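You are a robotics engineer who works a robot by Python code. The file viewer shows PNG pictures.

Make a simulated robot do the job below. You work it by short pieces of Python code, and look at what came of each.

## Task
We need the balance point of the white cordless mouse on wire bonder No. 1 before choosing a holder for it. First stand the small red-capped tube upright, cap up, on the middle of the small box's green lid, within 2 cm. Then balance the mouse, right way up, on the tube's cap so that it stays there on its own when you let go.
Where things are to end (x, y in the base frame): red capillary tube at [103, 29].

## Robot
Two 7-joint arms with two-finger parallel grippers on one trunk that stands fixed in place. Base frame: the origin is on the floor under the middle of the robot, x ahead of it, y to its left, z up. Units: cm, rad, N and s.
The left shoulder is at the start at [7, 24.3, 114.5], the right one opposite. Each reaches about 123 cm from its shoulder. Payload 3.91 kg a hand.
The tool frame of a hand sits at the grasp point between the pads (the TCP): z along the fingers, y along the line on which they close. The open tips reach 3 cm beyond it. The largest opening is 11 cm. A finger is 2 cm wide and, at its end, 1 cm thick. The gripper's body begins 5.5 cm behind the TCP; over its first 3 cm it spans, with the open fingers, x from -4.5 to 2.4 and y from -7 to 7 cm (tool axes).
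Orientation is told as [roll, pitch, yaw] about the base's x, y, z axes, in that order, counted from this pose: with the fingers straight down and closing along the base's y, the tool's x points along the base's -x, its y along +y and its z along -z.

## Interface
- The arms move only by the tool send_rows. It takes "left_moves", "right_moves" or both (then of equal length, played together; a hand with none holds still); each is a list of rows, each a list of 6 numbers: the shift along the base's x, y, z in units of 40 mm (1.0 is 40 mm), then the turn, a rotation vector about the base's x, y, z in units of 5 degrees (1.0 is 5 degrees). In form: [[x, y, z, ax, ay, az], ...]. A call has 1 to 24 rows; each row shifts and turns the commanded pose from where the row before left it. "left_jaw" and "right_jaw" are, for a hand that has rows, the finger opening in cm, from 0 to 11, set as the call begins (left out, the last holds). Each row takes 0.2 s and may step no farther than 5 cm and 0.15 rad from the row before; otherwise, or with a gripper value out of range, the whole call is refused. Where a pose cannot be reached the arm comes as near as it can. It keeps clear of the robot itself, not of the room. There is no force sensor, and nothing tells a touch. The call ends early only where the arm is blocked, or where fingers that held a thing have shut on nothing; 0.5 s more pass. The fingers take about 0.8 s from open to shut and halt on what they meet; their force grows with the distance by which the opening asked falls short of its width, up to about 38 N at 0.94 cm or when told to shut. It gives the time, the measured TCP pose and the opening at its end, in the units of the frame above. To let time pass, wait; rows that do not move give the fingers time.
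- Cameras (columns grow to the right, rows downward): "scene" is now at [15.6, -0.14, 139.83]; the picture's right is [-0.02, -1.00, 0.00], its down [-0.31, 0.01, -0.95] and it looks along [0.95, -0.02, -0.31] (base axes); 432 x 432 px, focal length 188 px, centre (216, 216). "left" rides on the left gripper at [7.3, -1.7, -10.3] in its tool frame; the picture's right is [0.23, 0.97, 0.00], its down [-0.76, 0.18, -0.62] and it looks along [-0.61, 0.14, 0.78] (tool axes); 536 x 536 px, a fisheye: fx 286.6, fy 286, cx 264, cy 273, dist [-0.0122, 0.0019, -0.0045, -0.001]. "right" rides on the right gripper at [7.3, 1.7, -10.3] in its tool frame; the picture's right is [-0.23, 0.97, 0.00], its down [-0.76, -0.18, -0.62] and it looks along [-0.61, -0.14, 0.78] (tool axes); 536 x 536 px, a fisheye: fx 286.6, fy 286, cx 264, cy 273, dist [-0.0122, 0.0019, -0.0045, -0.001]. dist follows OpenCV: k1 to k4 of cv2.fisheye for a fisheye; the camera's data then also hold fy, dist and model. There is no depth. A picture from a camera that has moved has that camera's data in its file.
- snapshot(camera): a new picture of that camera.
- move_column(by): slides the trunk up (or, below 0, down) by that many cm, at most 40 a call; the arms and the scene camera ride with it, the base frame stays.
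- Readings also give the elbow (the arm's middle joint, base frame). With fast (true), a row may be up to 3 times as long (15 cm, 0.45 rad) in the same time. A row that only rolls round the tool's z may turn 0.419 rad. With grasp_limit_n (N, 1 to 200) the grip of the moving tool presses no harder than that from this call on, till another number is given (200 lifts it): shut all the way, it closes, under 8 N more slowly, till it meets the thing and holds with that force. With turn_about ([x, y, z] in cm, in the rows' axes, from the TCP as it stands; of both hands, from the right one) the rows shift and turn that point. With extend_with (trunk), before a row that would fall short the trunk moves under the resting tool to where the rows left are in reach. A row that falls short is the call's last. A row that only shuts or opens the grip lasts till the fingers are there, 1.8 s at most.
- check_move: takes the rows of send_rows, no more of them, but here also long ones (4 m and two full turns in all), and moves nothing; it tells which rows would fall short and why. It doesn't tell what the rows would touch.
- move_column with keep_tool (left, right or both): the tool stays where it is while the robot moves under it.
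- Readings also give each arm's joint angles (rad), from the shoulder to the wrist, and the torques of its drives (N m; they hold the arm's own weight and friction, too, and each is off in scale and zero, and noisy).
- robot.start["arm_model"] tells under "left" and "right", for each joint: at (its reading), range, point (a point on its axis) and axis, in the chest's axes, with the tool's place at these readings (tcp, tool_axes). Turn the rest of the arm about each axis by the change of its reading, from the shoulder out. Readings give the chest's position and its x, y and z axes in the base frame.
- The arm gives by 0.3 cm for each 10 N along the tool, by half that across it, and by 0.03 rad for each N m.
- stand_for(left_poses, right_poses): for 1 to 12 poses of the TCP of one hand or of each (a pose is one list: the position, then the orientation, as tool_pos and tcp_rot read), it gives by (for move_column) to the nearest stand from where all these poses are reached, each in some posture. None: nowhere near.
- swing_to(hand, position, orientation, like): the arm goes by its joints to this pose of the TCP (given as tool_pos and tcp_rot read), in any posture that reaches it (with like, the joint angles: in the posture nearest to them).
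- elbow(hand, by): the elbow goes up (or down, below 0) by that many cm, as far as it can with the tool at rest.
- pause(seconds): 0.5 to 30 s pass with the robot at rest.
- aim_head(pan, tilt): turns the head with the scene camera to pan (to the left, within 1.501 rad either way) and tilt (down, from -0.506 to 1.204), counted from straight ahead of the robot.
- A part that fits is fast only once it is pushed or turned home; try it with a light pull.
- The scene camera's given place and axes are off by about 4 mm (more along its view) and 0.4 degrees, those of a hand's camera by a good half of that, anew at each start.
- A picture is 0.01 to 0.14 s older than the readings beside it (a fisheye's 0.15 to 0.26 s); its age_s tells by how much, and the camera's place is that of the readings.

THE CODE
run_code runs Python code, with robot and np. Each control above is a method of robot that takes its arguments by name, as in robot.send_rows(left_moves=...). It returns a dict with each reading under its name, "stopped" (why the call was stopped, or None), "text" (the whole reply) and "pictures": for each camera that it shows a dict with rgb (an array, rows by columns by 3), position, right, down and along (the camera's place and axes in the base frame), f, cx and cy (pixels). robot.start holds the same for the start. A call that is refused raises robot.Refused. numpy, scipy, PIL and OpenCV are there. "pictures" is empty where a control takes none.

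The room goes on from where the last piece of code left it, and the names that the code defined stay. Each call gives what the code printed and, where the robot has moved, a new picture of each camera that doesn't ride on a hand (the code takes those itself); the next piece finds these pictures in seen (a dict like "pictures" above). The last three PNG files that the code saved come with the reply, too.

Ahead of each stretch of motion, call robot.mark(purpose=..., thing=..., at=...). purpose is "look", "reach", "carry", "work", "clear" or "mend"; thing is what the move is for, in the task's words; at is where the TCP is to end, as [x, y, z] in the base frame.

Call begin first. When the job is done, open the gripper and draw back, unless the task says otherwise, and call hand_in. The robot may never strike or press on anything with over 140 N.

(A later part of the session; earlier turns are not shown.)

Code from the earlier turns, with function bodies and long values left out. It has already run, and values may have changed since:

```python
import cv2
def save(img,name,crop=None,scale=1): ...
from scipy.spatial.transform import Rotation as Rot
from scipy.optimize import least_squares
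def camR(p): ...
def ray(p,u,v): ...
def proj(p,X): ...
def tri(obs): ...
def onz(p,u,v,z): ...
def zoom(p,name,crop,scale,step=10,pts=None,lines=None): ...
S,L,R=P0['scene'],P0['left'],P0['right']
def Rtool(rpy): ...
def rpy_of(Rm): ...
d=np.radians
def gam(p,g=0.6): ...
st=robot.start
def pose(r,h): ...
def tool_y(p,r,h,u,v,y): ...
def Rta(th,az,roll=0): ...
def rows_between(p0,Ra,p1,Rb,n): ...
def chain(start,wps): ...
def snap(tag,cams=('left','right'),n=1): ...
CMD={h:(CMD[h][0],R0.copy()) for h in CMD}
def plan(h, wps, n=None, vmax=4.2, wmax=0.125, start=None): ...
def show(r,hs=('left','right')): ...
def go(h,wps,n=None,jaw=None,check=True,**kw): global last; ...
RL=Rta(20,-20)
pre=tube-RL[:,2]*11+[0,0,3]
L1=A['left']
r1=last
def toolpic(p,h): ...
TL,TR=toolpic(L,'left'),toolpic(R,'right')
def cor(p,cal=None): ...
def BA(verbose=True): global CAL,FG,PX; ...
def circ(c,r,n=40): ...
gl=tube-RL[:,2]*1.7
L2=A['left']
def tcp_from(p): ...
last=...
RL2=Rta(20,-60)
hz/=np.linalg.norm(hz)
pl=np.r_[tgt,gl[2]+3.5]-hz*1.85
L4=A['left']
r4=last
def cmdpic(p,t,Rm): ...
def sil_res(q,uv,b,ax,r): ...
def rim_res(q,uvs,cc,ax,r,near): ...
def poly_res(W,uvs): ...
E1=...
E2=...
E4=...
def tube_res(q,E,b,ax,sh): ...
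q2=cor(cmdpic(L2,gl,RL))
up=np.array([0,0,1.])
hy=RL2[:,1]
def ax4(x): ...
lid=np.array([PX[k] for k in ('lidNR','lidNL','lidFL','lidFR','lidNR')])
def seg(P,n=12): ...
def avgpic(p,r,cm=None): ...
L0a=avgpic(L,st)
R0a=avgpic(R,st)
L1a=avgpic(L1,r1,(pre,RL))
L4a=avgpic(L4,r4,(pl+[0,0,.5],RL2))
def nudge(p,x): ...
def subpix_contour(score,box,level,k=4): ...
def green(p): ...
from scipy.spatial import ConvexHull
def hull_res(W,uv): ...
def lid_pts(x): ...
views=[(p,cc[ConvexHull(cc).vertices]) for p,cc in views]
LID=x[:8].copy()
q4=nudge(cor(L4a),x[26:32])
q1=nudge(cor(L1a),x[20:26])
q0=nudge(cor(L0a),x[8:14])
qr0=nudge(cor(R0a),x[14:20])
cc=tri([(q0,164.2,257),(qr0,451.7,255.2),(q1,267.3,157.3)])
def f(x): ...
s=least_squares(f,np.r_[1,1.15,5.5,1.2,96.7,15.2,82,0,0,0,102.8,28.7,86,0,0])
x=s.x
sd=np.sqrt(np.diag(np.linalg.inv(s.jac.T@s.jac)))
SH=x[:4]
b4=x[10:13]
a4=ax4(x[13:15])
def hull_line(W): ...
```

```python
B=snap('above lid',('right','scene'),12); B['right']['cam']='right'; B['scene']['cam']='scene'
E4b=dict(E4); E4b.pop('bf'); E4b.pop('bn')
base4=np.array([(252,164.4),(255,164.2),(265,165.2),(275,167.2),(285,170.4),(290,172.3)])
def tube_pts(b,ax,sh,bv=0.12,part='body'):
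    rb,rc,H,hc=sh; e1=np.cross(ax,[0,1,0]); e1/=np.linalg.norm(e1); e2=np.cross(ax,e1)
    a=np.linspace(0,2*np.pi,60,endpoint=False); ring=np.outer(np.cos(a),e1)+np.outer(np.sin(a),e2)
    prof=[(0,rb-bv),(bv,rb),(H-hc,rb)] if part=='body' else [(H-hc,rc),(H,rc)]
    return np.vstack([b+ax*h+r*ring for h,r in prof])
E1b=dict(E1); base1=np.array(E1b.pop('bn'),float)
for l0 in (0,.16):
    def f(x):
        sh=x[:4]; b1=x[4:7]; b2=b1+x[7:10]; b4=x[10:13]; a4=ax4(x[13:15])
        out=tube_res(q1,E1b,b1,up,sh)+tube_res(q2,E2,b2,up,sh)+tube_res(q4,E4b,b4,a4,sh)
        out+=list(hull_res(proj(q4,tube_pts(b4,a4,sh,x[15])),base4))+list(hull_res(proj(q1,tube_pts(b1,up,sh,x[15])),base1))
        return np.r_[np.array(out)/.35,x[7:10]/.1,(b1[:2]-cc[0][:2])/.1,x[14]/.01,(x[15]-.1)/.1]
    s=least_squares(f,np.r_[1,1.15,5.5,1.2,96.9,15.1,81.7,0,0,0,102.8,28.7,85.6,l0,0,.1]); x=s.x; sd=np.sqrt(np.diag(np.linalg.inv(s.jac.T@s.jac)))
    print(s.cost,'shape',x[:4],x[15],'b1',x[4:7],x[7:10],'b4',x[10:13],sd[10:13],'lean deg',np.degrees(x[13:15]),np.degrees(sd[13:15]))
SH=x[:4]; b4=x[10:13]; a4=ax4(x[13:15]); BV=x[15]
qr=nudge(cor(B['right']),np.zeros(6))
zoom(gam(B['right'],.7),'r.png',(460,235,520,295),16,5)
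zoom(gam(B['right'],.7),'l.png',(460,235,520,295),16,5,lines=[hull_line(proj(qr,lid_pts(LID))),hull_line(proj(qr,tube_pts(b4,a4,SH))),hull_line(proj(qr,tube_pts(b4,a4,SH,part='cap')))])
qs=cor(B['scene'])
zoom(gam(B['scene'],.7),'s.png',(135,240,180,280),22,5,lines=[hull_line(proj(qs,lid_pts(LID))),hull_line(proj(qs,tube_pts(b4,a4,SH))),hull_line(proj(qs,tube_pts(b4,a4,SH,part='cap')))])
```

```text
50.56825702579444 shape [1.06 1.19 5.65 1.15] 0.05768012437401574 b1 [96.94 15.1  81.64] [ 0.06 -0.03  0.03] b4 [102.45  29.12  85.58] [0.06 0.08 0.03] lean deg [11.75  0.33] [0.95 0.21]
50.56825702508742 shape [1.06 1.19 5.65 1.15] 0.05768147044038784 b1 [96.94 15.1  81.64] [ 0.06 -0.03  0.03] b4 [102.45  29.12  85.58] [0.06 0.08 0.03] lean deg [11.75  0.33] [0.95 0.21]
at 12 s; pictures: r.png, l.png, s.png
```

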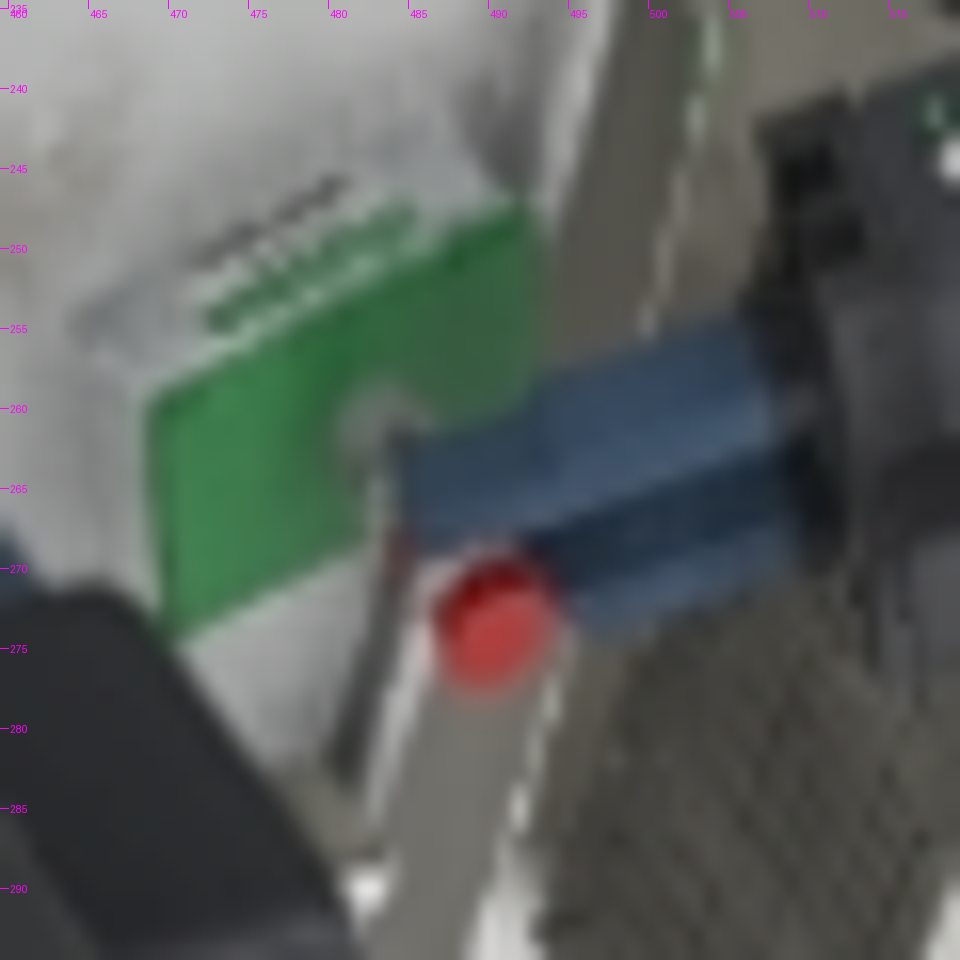

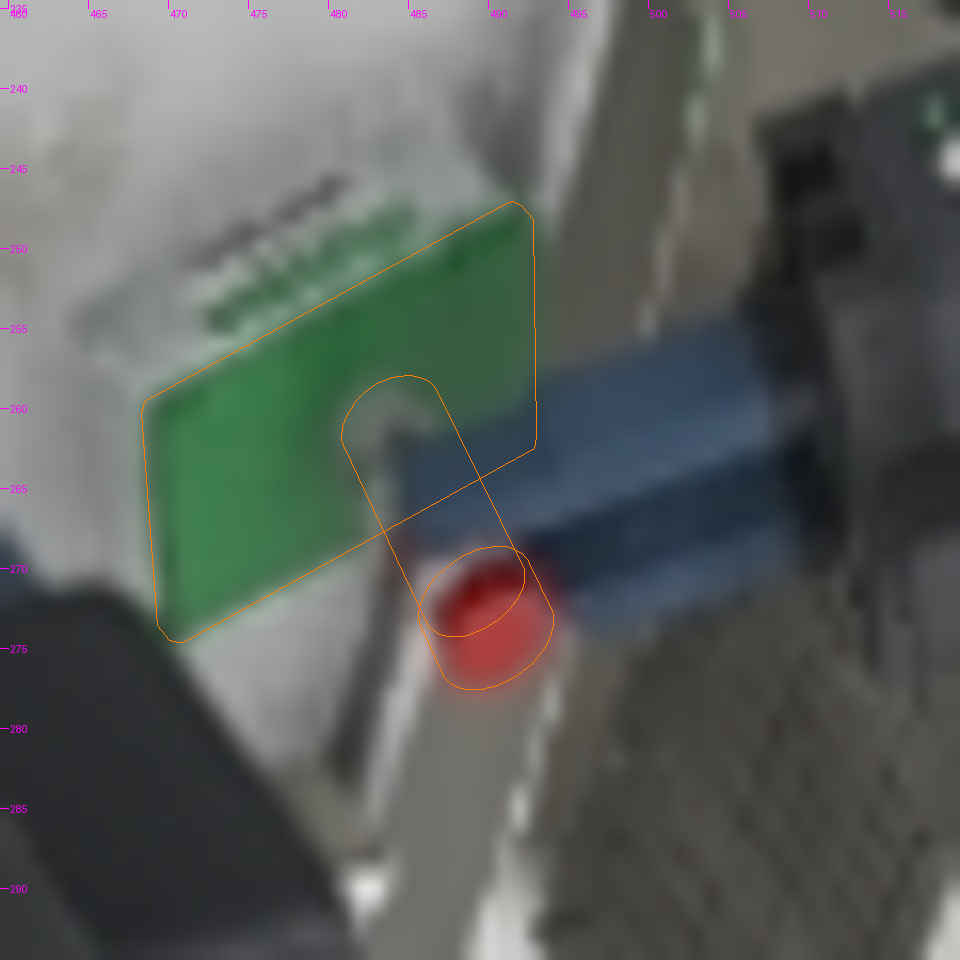

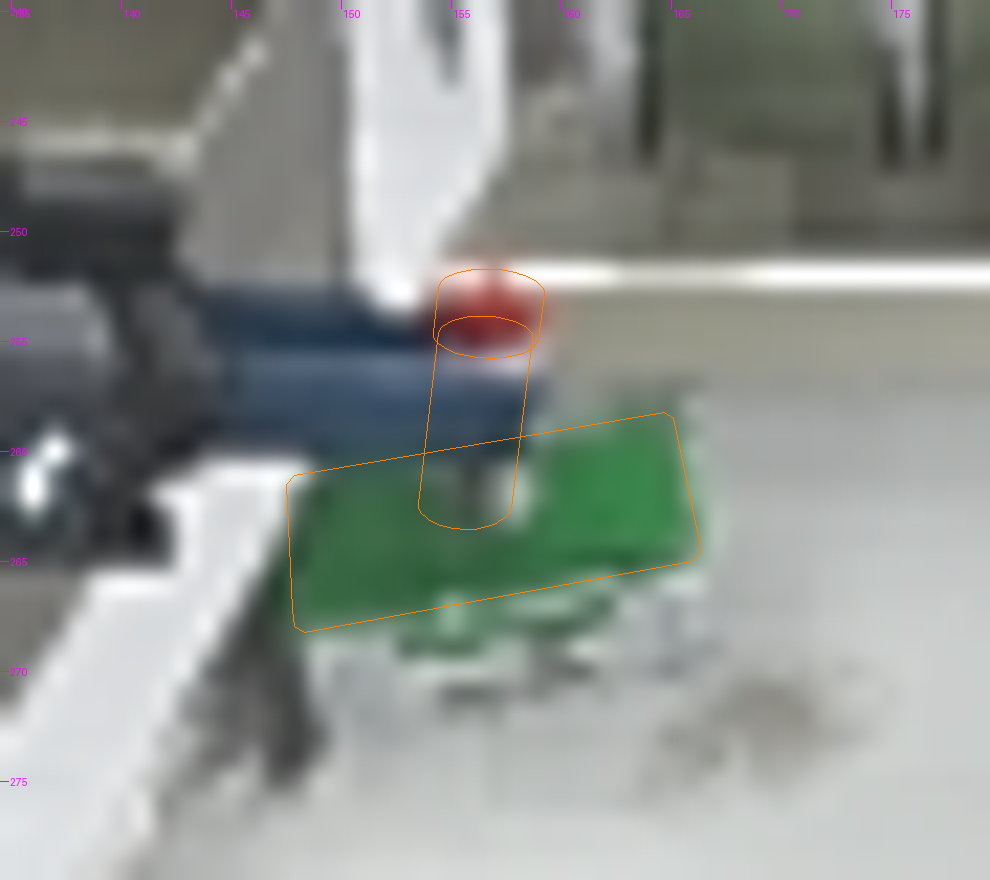

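```python
t4,Rm4=CMD['left']
bw=np.array([102.5,29.06,85.55])
btool=Rm4.T@(bw-t4)
RL3=Rta(10.5,-60); RLm=Rta(16,-60)
goal=np.array([103.05,28.8,85.52])
pl3=goal-RL3@btool
robot.mark(purpose='carry',thing='small red-capped tube',at=[float(x) for x in pl3])
go('left',[((bw*.65+goal*.35)+[0,0,.15]-RLm@btool,RLm),(pl3,RL3)],n=6)
A=snap('levelled',('left','right'),8); L5=A['left']; L5['cam']='left'; A['right']['cam']='right'; r5=last
t,Rm=tcp_from(L5); print(t,np.round(rpy_of(Rm),4).tolist())
zoom(gam(L5,.7),'s.png',(190,160,410,320),6,10)
zoom(gam(L5,.7),'l.png',(220,205,310,295),13,5)
qr=cor(A['right'])
zoom(gam(A['right'],.7),'r.png',(460,235,520,295),16,5,lines=[hull_line(proj(qr,lid_pts(LID))),hull_line(proj(qr,tube_pts(goal,up,SH))),hull_line(proj(qr,tube_pts(goal,up,SH,part='cap')))])
```

```text
6 rows
t 14.0 stopped None
left [102.08, 30.58, 89.19] [0.004, -1.389, -1.051] open 2.06 cmd [102.11  30.59  89.17] [0.0, -1.388, -1.047] 
  q [1.592, 0.782, -2.047, 1.199, 0.443, 0.686, 1.105] elbow [47.62, 60.03, 113.83] tq [46.95, 2.53, 23.18, -2.05, 0.29, -0.01, 0.11]
[102.03  30.71  89.38] [0.0031, -1.3912, -1.0494]
at 14 s; pictures: scene, s.png, l.png, r.png
```

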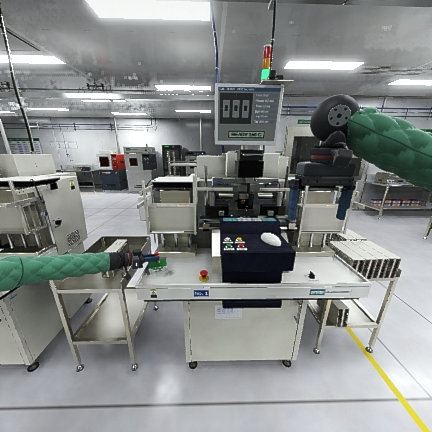

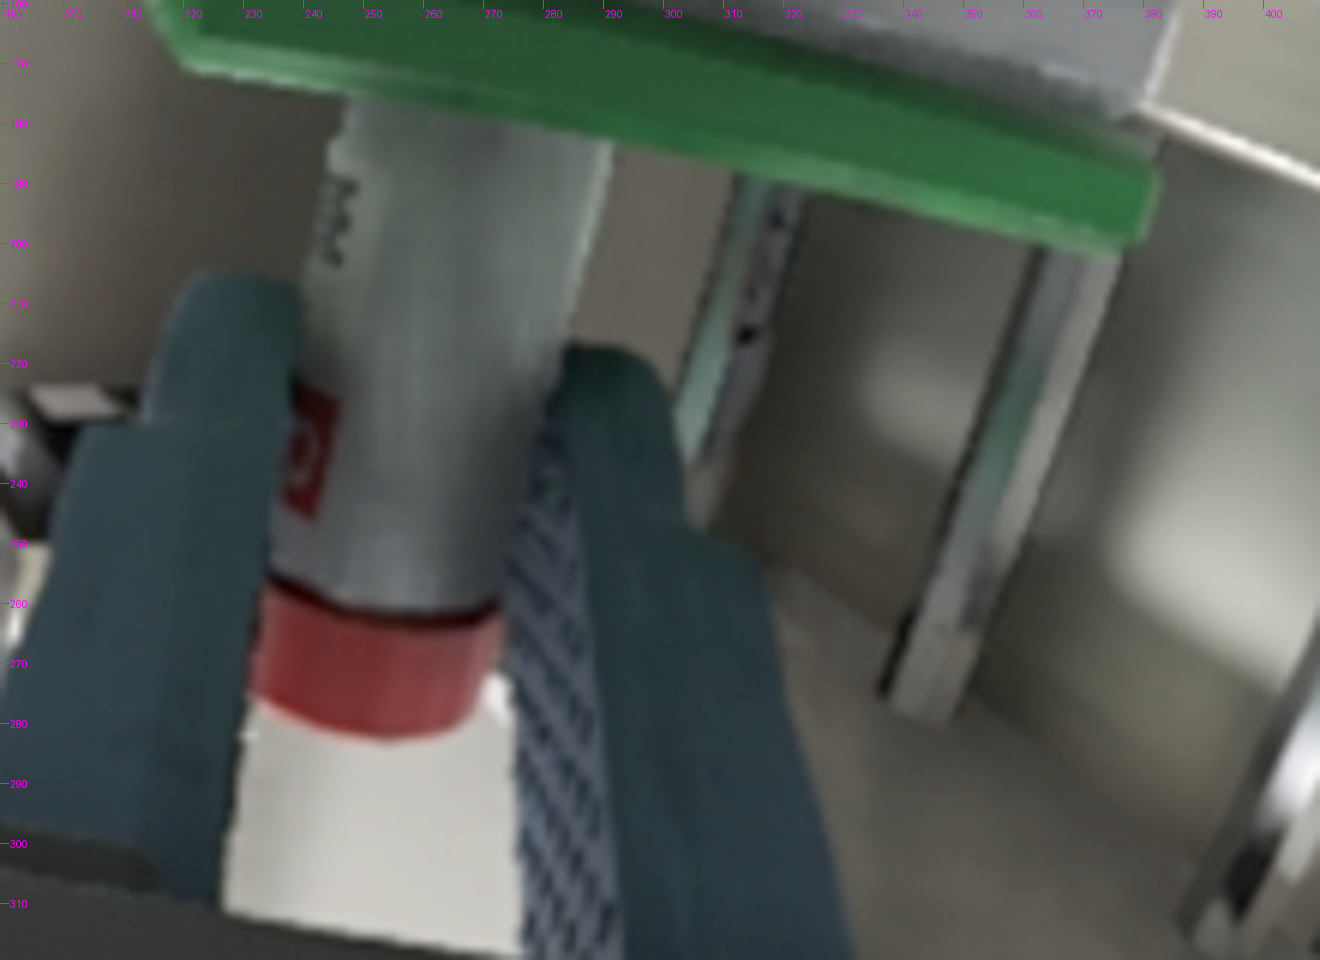

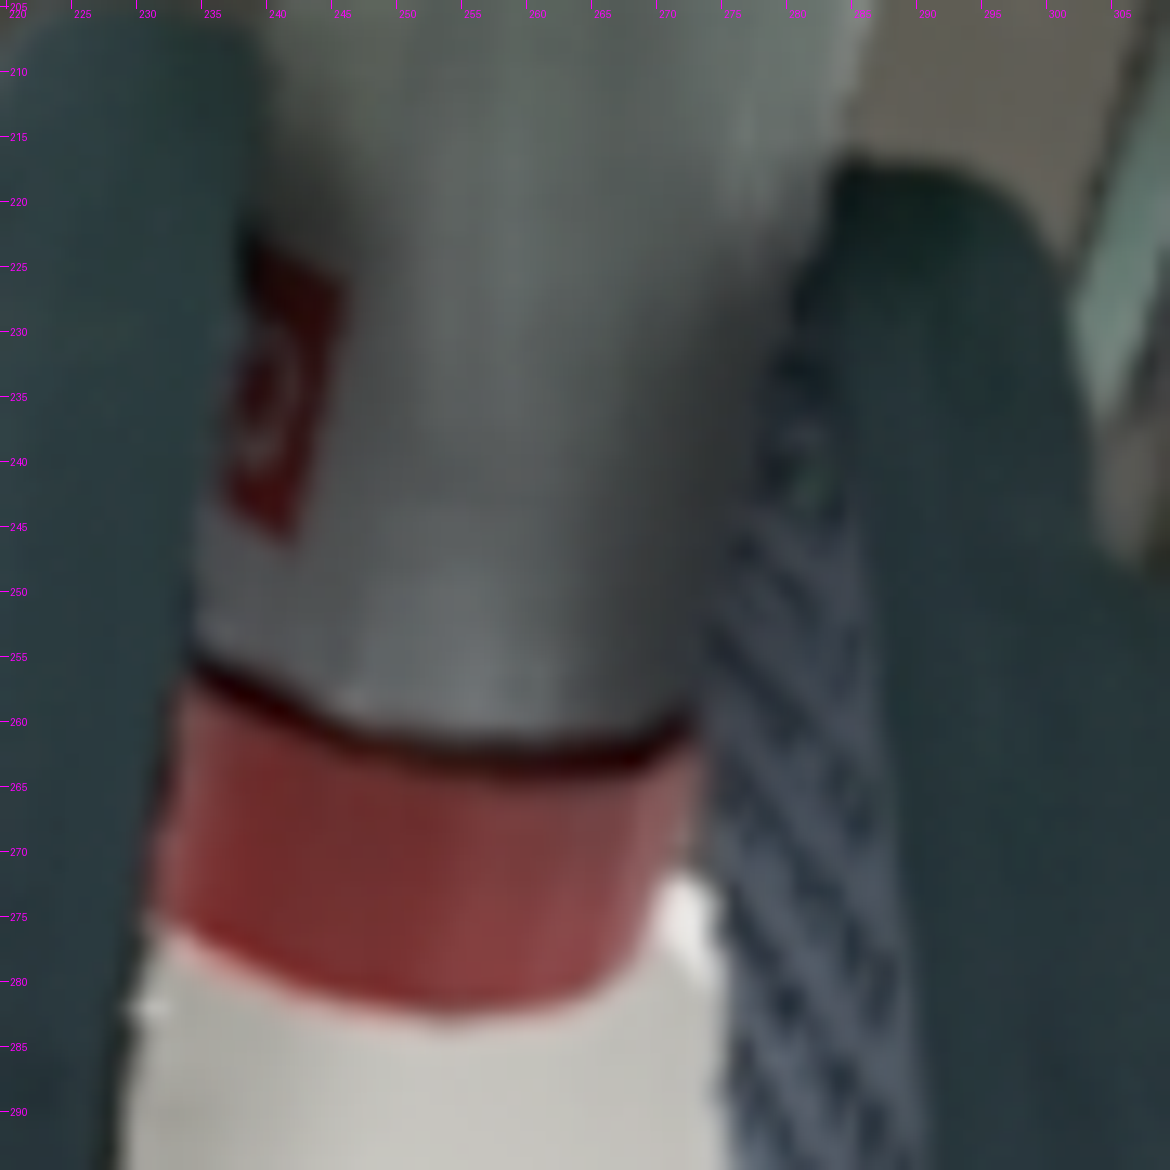

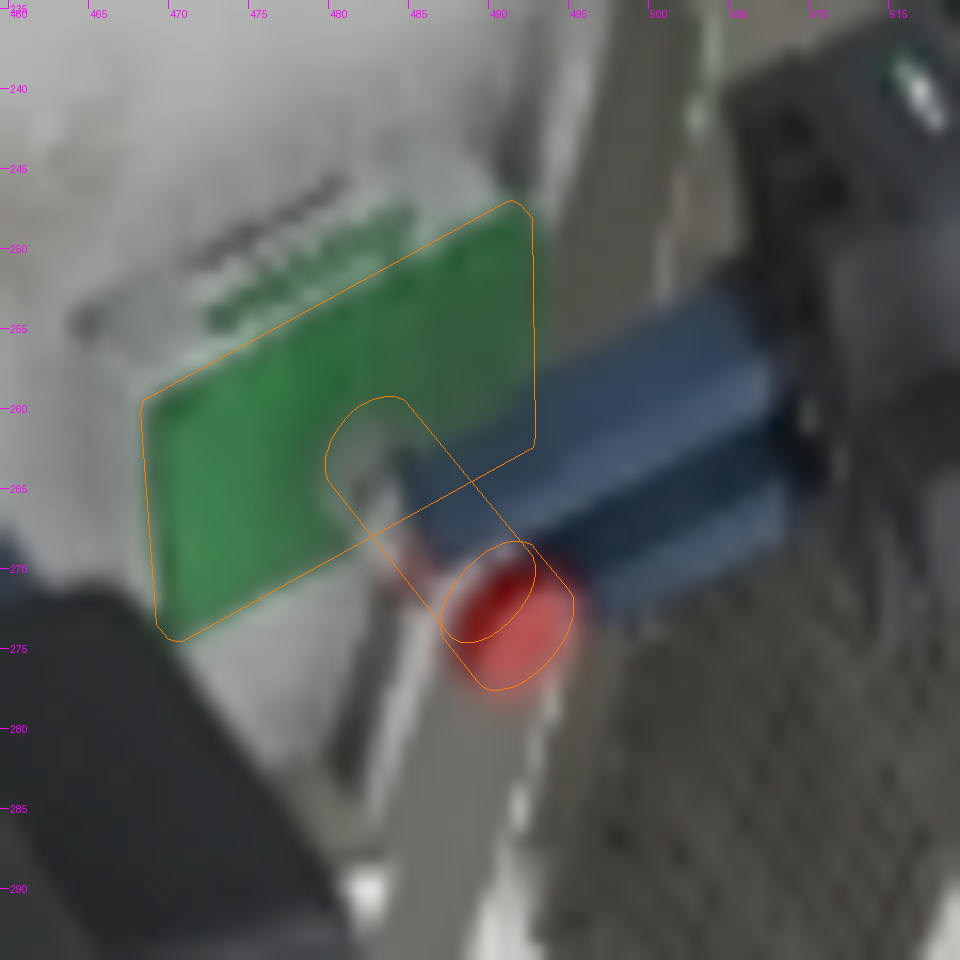

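```python
L5a=avgpic(L5,r5,CMD['left'])
edge=np.array([(221,171.3),(235,173.5),(260,177.4),(280,181),(300,184.6),(330,190.6),(360,199),(375,201.8),(380.3,197),(382.5,189),(215,164)],float)
def lid_edge(p,us,v0,v1,lev=.17):
    g=green(p); out=[]
    for u in us:
        col=g[v0:v1,u-1:u+2].mean(1); idx=np.where(col>lev)[0]
        if len(idx)==0: continue
        i=idx[0]
        while i+1<len(col) and col[i+1]>lev: i+=1
        out.append((u,v0+i+(col[i]-lev)/(col[i]-col[i+1])))
    return np.array(out)
e2=lid_edge(L5,range(225,376,15),150,215); print(e2.T)
def fit_on_lid(pa,edge):
    def f(e): return np.r_[hull_res(proj(nudge(cor(pa),e),lid_pts(LID)),edge)/.6,e[:3]/.08,e[3:]/.002]
    s=least_squares(f,np.zeros(6)); print('nudge',s.x*[1,1,1,57,57,57],np.round(s.fun[:len(edge)]*.6,1))
    return nudge(cor(pa),s.x)
q5=fit_on_lid(L5a,np.vstack([e2,edge[-3:]]))
bc=camR(q4).T@(bw-q4['position']); b5=q5['position']+camR(q5)@bc
print('base now',b5,'gap',b5[2]-LID[2])
```

```text
[[225.   240.   255.   270.   285.   300.   315.   330.   345.   360.   375.  ]
 [172.61 174.88 177.35 179.71 182.48 185.59 190.77 193.15 196.76 199.86 201.95]]
nudge [ 0.11 -0.15  0.14 -0.02 -0.04 -0.03] [ 1.1  0.3 -0.3 -1.  -1.4 -1.4  0.6 -0.1  0.4  0.4  0.6  0.4  0.   0.9]
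base now [103.2   28.66  85.59] gap 0.2169679940518705
at 14 s; pictures: none, as the robot has not moved
```

```python
pl4=pl3+[0,0,-.2]
robot.mark(purpose='carry',thing='small red-capped tube',at=[float(x) for x in pl4])
go('left',[(pl4,RL3)],n=2)
A=snap('down',('left',),8); L6=A['left']; L6['cam']='left'; r6=last
e3=lid_edge(L6,range(225,376,15),150,215); print(e3[:,1]-e2[:,1])
def shift(a,b,box):
    g=lambda p:cv2.GaussianBlur(p['rgb'].astype(np.float32).mean(2),(0,0),.8)[box[1]:box[3],box[0]:box[2]]
    W=np.eye(2,3,dtype=np.float32)
    cc_,W=cv2.findTransformECC(g(a),g(b),W,cv2.MOTION_TRANSLATION,(3,100,1e-6),None,1); return W[:,2],cc_
print('tube shift',shift(L5,L6,(238,240,270,290)))
zoom(gam(L6,.7),'s.png',(190,160,410,320),6,10)
```

```text
2 rows
t 14.5 stopped None
left [102.02, 30.62, 89.05] [0.004, -1.391, -1.052] open 2.06 cmd [102.11  30.59  88.97] [0.0, -1.388, -1.047] 
  q [1.588, 0.78, -2.047, 1.196, 0.443, 0.688, 1.103] elbow [48.03, 60.28, 113.48] tq [44.29, 2.0, 21.61, -1.77, 0.15, -0.51, 0.02]
[3.07 2.95 3.19 3.16 3.46 2.98 2.86 3.1  2.96 2.97 2.86]
tube shift (array([-0.02, -0.01], dtype=float32), 0.9999140586612364)
at 15 s; pictures: scene, s.png
```

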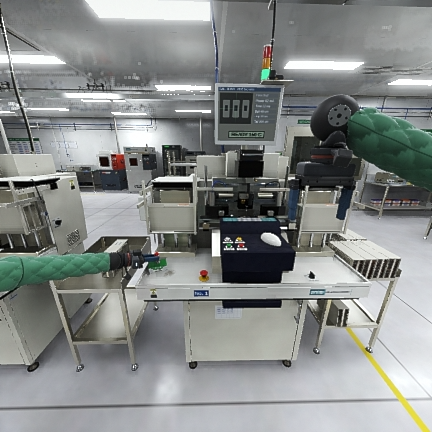

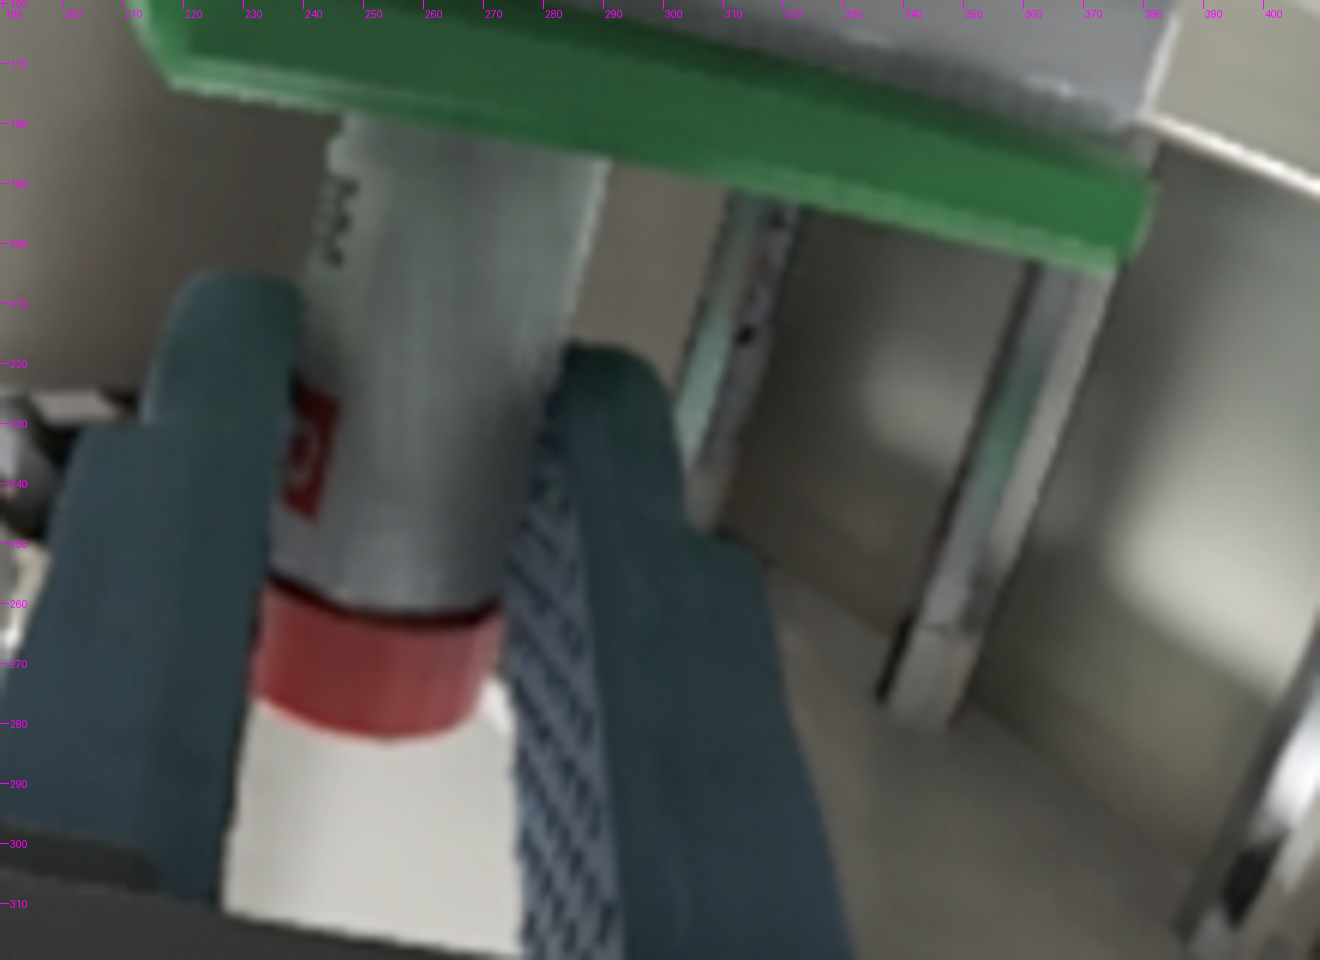

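```python
robot.mark(purpose='clear',thing='small red-capped tube',at=[float(x) for x in pl4])
last=robot.send_rows(left_moves=[[0,0,0,0,0,0]],left_jaw=6.0); show(last,('left',))
A=snap('released',('left','right'),8); L7=A['left']; L7['cam']='left'; A['right']['cam']='right'; r7=last
e4=lid_edge(L7,range(225,376,15),150,215); print(e4[:,1]-e3[:,1])
print('tube shift',shift(L6,L7,(240,250,268,288)))
zoom(gam(L7,.7),'s.png',(190,160,410,320),6,10)
zoom(gam(L7,.7),'l.png',(215,170,305,295),9,5)
qr=cor(A['right'])
zoom(gam(A['right'],.7),'r.png',(460,235,520,295),16,5,lines=[hull_line(proj(qr,lid_pts(LID))),hull_line(proj(qr,tube_pts(goal-[0,0,.15],up,SH))),hull_line(proj(qr,tube_pts(goal-[0,0,.15],up,SH,part='cap')))])
```

```text
t 15.3 stopped None
left [102.03, 30.5, 89.06] [-0.001, -1.391, -1.046] open 5.98 cmd [102.11  30.59  88.97] [0.0, -1.388, -1.047] 
  q [1.587, 0.782, -2.046, 1.197, 0.443, 0.688, 1.103] elbow [47.66, 59.99, 113.46] tq [47.14, 2.09, 21.76, -1.8, 0.35, -0.1, 0.13]
[5.58 5.94 5.15 5.98 6.48 6.   4.38 5.15 4.82 5.64 3.84]
tube shift (array([1.48, 1.22], dtype=float32), 0.7786251197309622)
at 15 s; pictures: scene, s.png, l.png, r.png
```

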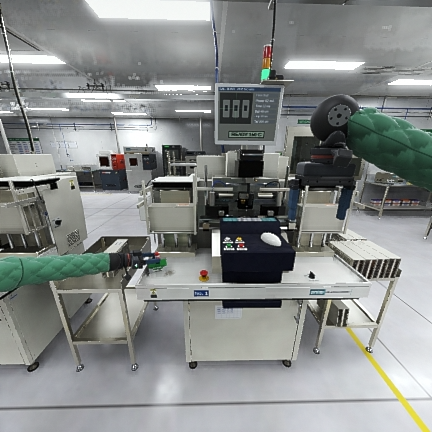

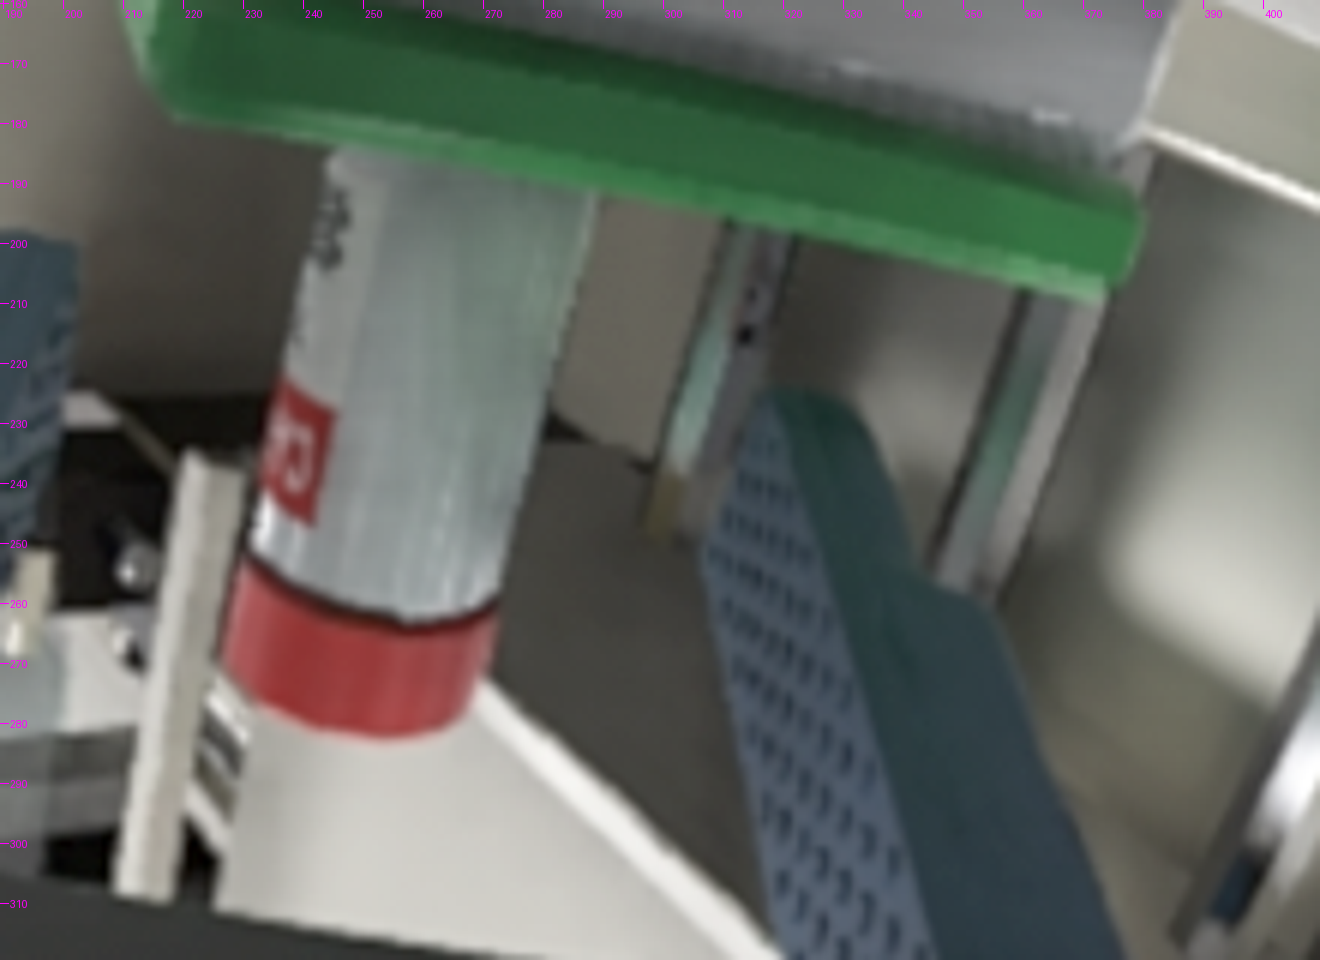

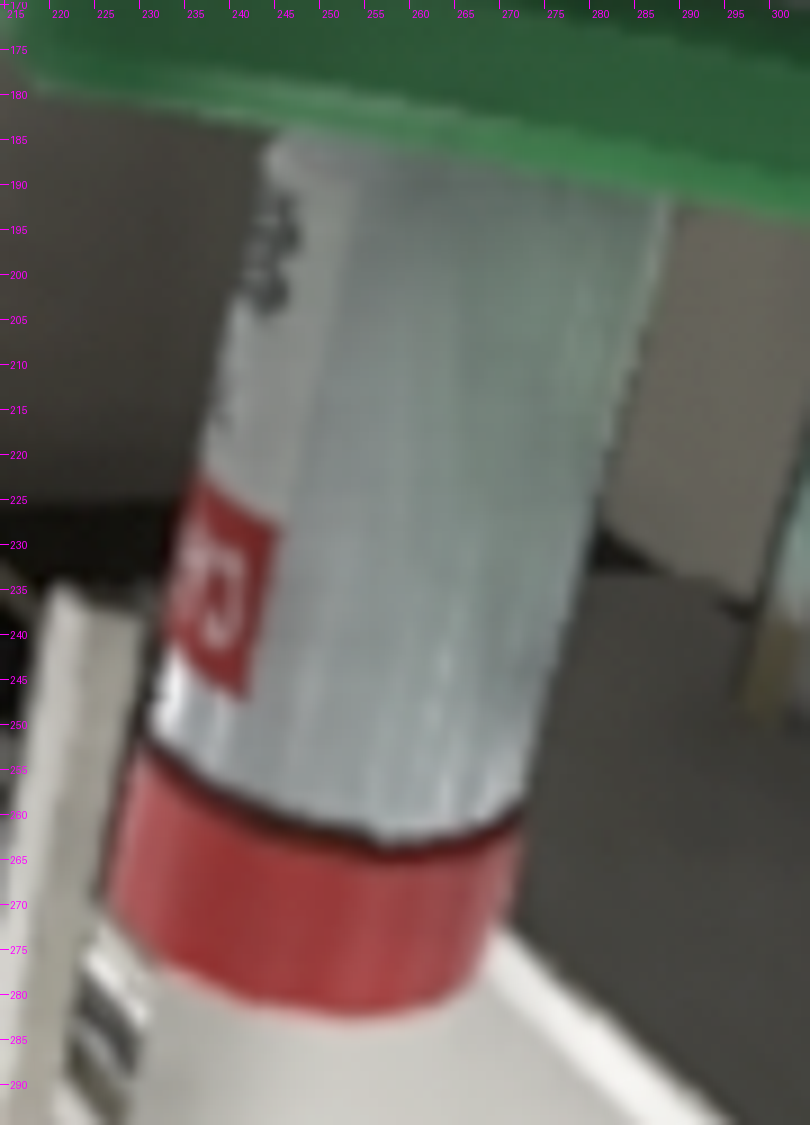

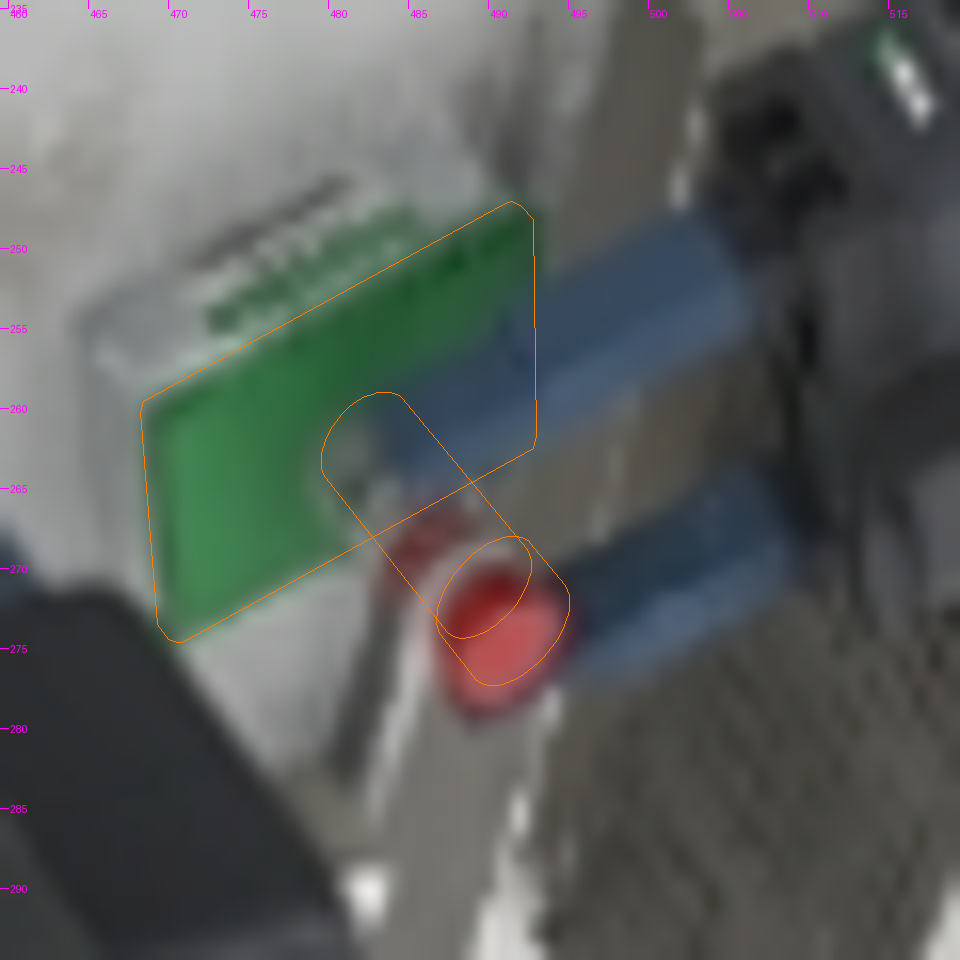

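```python
print(last['chest position'],last['chest axes'])
RR1=Rta(72,14)
p1=np.array([84,-27.5,117.5])
robot.mark(purpose='reach',thing='white cordless mouse',at=[90.,-26.,106.])
go('right',[(p1,RR1)],jaw=9.0,n=9)
show(last,('left',)); print(last['chest position'],last['chest axes'])
A=snap('mouse1',('right','left','scene'),6); r8=last
for k in A: A[k]['cam']=k
M1=A['right']; L8=A['left']; S8=A['scene']; cm8=CMD['right']
print(lid_edge(L8,range(225,376,15),160,225)[:,1]-e4[:,1])
save(M1['rgb'],'r.png',None,2)
save(L8['rgb'],'l.png',None,2)
```

```text
[1.12, -0.05, 114.25] [[1.0, 0.0, -0.01], [0.0, 1.0, -0.0003], [0.01, 0.0003, 1.0]]
9 rows
t 18.3 stopped None
right [83.79, -27.68, 117.8] [-0.005, -0.311, 0.245] open 8.98 cmd [ 84.  -27.5 117.5] [-0.0, -0.314, 0.244] 
  q [1.77, 0.88, -1.424, 1.726, 1.555, -1.587, 0.607] elbow [43.61, -63.4, 122.49] tq [28.81, -1.56, 22.3, -0.93, -0.05, 0.41, -0.12]
t 18.3 stopped None
left [102.0, 30.61, 89.13] [0.001, -1.39, -1.05] open 5.98 cmd [102.11  30.59  88.97] [0.0, -1.388, -1.047] 
  q [1.587, 0.782, -2.044, 1.199, 0.443, 0.688, 1.101] elbow [47.98, 60.18, 113.65] tq [46.84, 1.91, 23.49, -1.73, 0.29, 0.03, -0.06]
[1.08, 0.12, 114.35] [[0.9999, 0.0, -0.0106], [0.0, 1.0, -0.0003], [0.0106, 0.0003, 0.9999]]
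[-1.02 -0.74 -0.11 -0.3   0.21 -0.69 -0.25 -0.76 -0.75 -0.48 -0.13]
at 18 s; pictures: scene, r.png, l.png
```

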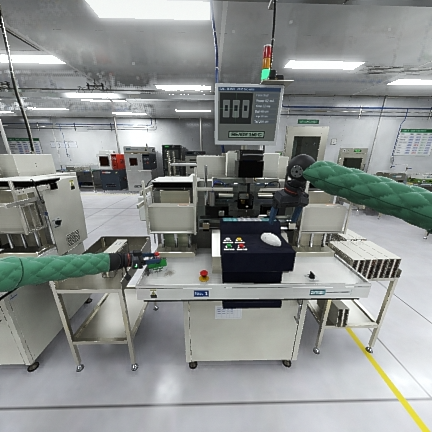

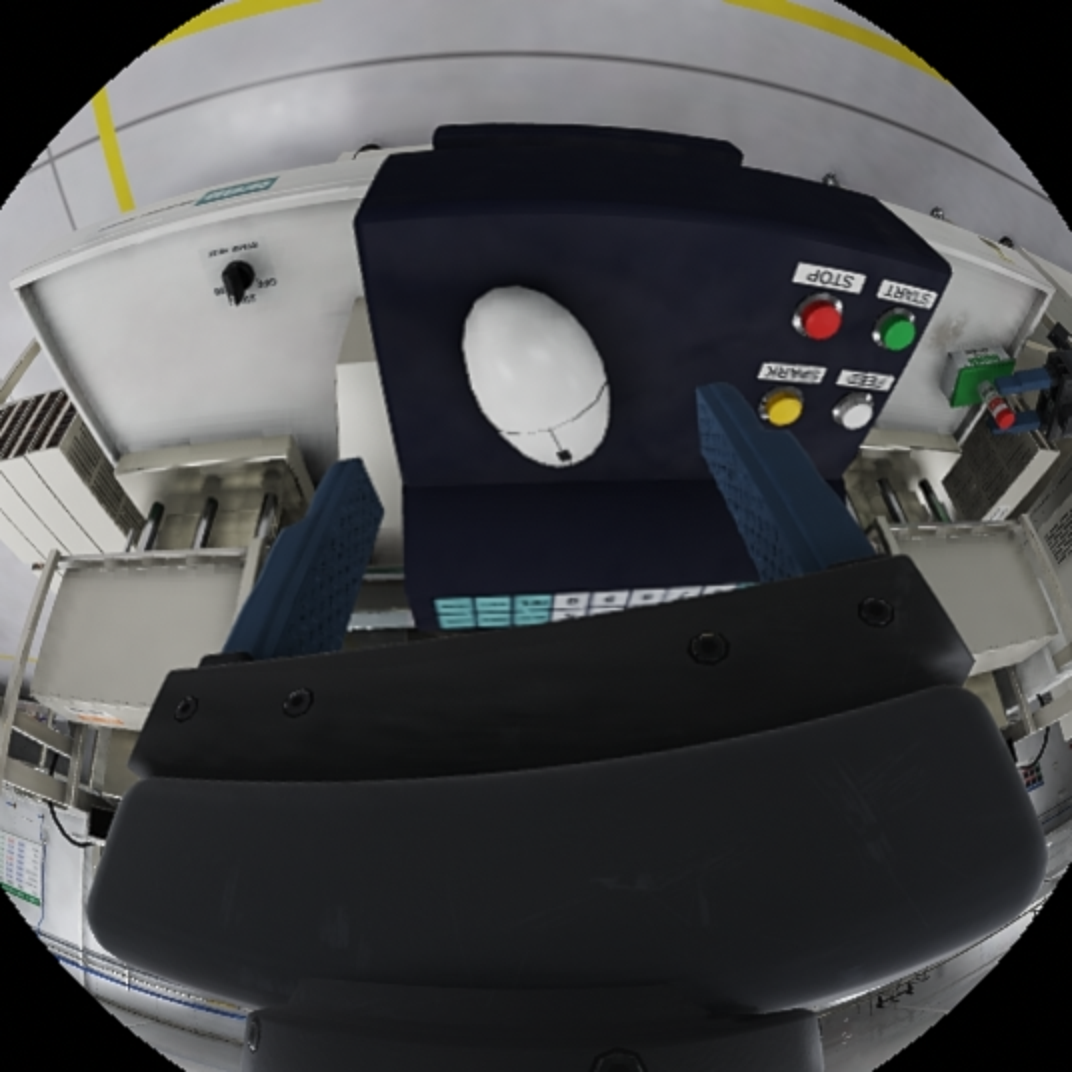

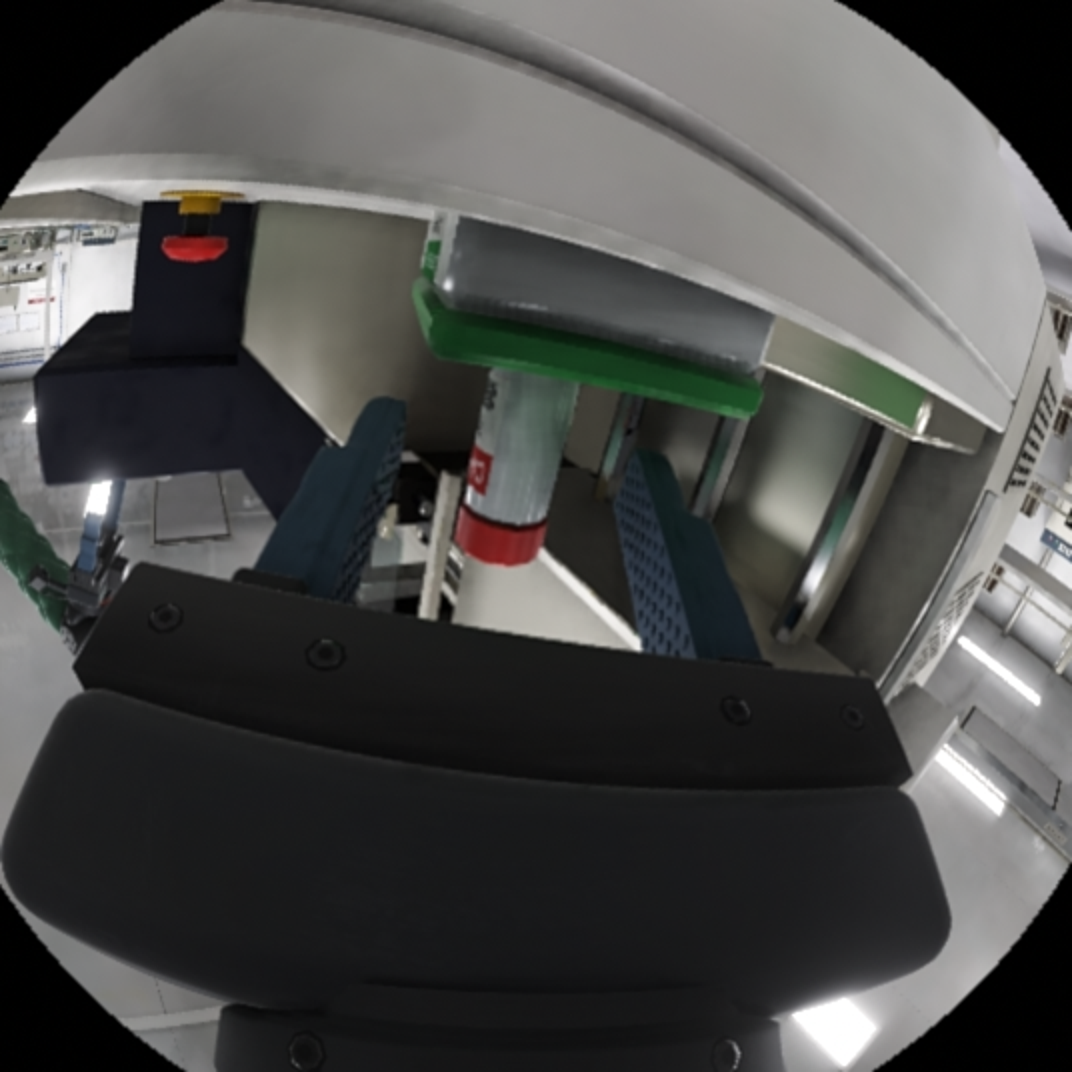

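```python
zoom(M1,'r.png',(215,130,325,245),10,5)
zoom(gam(M1,.7),'l.png',(360,110,490,230),8,10)
M1a=cor(avgpic(M1,r8,cm8))
def grey(p): return p['rgb'].astype(float).mean(2)
C1=subpix_contour(grey(M1),(220,135,315,240),100)[::12]
CS=subpix_contour(grey(S8),(257,229,281,249),120)[::8]
CL=np.array([(0.5,243.5),(4,250),(8,258),(10.5,265),(10,269),(6,271.8),(1,271.5)])
CR=np.array([(279.5,308),(283,304),(290,302.3),(296,303.3),(301,305.3)])
print('red',tri([(cor(S),240.5,245),(q0,30.3,244.3),(qr0,374,290.8),(M1a,410.7,159.5)]))
print('lab',tri([(cor(S),241.3,248.7),(q0,30,233.8),(qr0,373.5,279.3),(M1a,414.5,139)]))
def ell_pts(x,n=48,m=21):
    cx,cy,cz,yaw,a,b,c=x[:7]
    ph=np.linspace(-np.pi/2,np.pi/2,m)[:,None]; th=np.linspace(0,2*np.pi,n,endpoint=False)[None]
    P=np.stack([a*np.cos(ph)*np.cos(th),b*np.cos(ph)*np.sin(th),c*np.sin(ph)+0*th],-1).reshape(-1,3)
    if len(x)>7: P[:,2]=np.where(P[:,2]<0,P[:,2]*x[7]/c,P[:,2])
    return P@Rot.from_euler('z',yaw).as_matrix().T+[cx,cy,cz]
mv=[(M1a,C1,.5),(cor(S8),CS,.7),(q0,CL,.5),(qr0,CR,.5)]
def f(x):
    out=[]
    for i,(p,cc_,sg) in enumerate(mv):
        e=x[8+6*i:14+6*i]
        out+=list(hull_res(proj(nudge(p,e),ell_pts(x[:8])),cc_)/sg)+list(e[:3]/.08)+list(e[3:]/.003)
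    return np.r_[out,(x[2]-x[7]-102.8)/.2]
s=least_squares(f,np.r_[92,-25.5,104.5,d(16),5.5,3,1.7,1.7,np.zeros(24)]); x=s.x; sd=np.sqrt(np.diag(np.linalg.inv(s.jac.T@s.jac)))
print(x[:8],sd[:8],np.degrees(x[3]),np.std(s.fun)); print(np.round(x[8:].reshape(4,6)*[1,1,1,57,57,57],2))
MX=x[:8].copy()
zoom(M1,'s.png',(215,130,325,245),10,5,lines=[hull_line(proj(nudge(M1a,x[8:14]),ell_pts(MX)))],pts=C1)
```

```text
red (array([ 87.06, -12.25, 103.61]), [array([-0.1, -0.1]), array([-0.1, -0.7]), array([0.7, 0.6]), array([-1.2, -0.1])])
lab (array([ 84.93, -12.25, 102.96]), [array([-0.2,  0. ]), array([-0.2, -0.3]), array([0.5, 0.5]), array([-1.1, -0.6])])
[ 91.7  -26.03 103.44   0.41   5.51   3.12   3.35   0.59] [0.21 0.09 0.24 0.01 0.07 0.03 0.19 0.31] 23.751031354920503 0.721951916981874
[[-0.02 -0.04 -0.02 -0.07  0.03 -0.05]
 [-0.    0.01 -0.01  0.06  0.06  0.06]
 [-0.01 -0.   -0.01  0.04  0.08 -0.06]
 [ 0.03  0.03  0.03  0.07 -0.17  0.11]]
at 18 s; pictures: r.png, l.png, s.png
```

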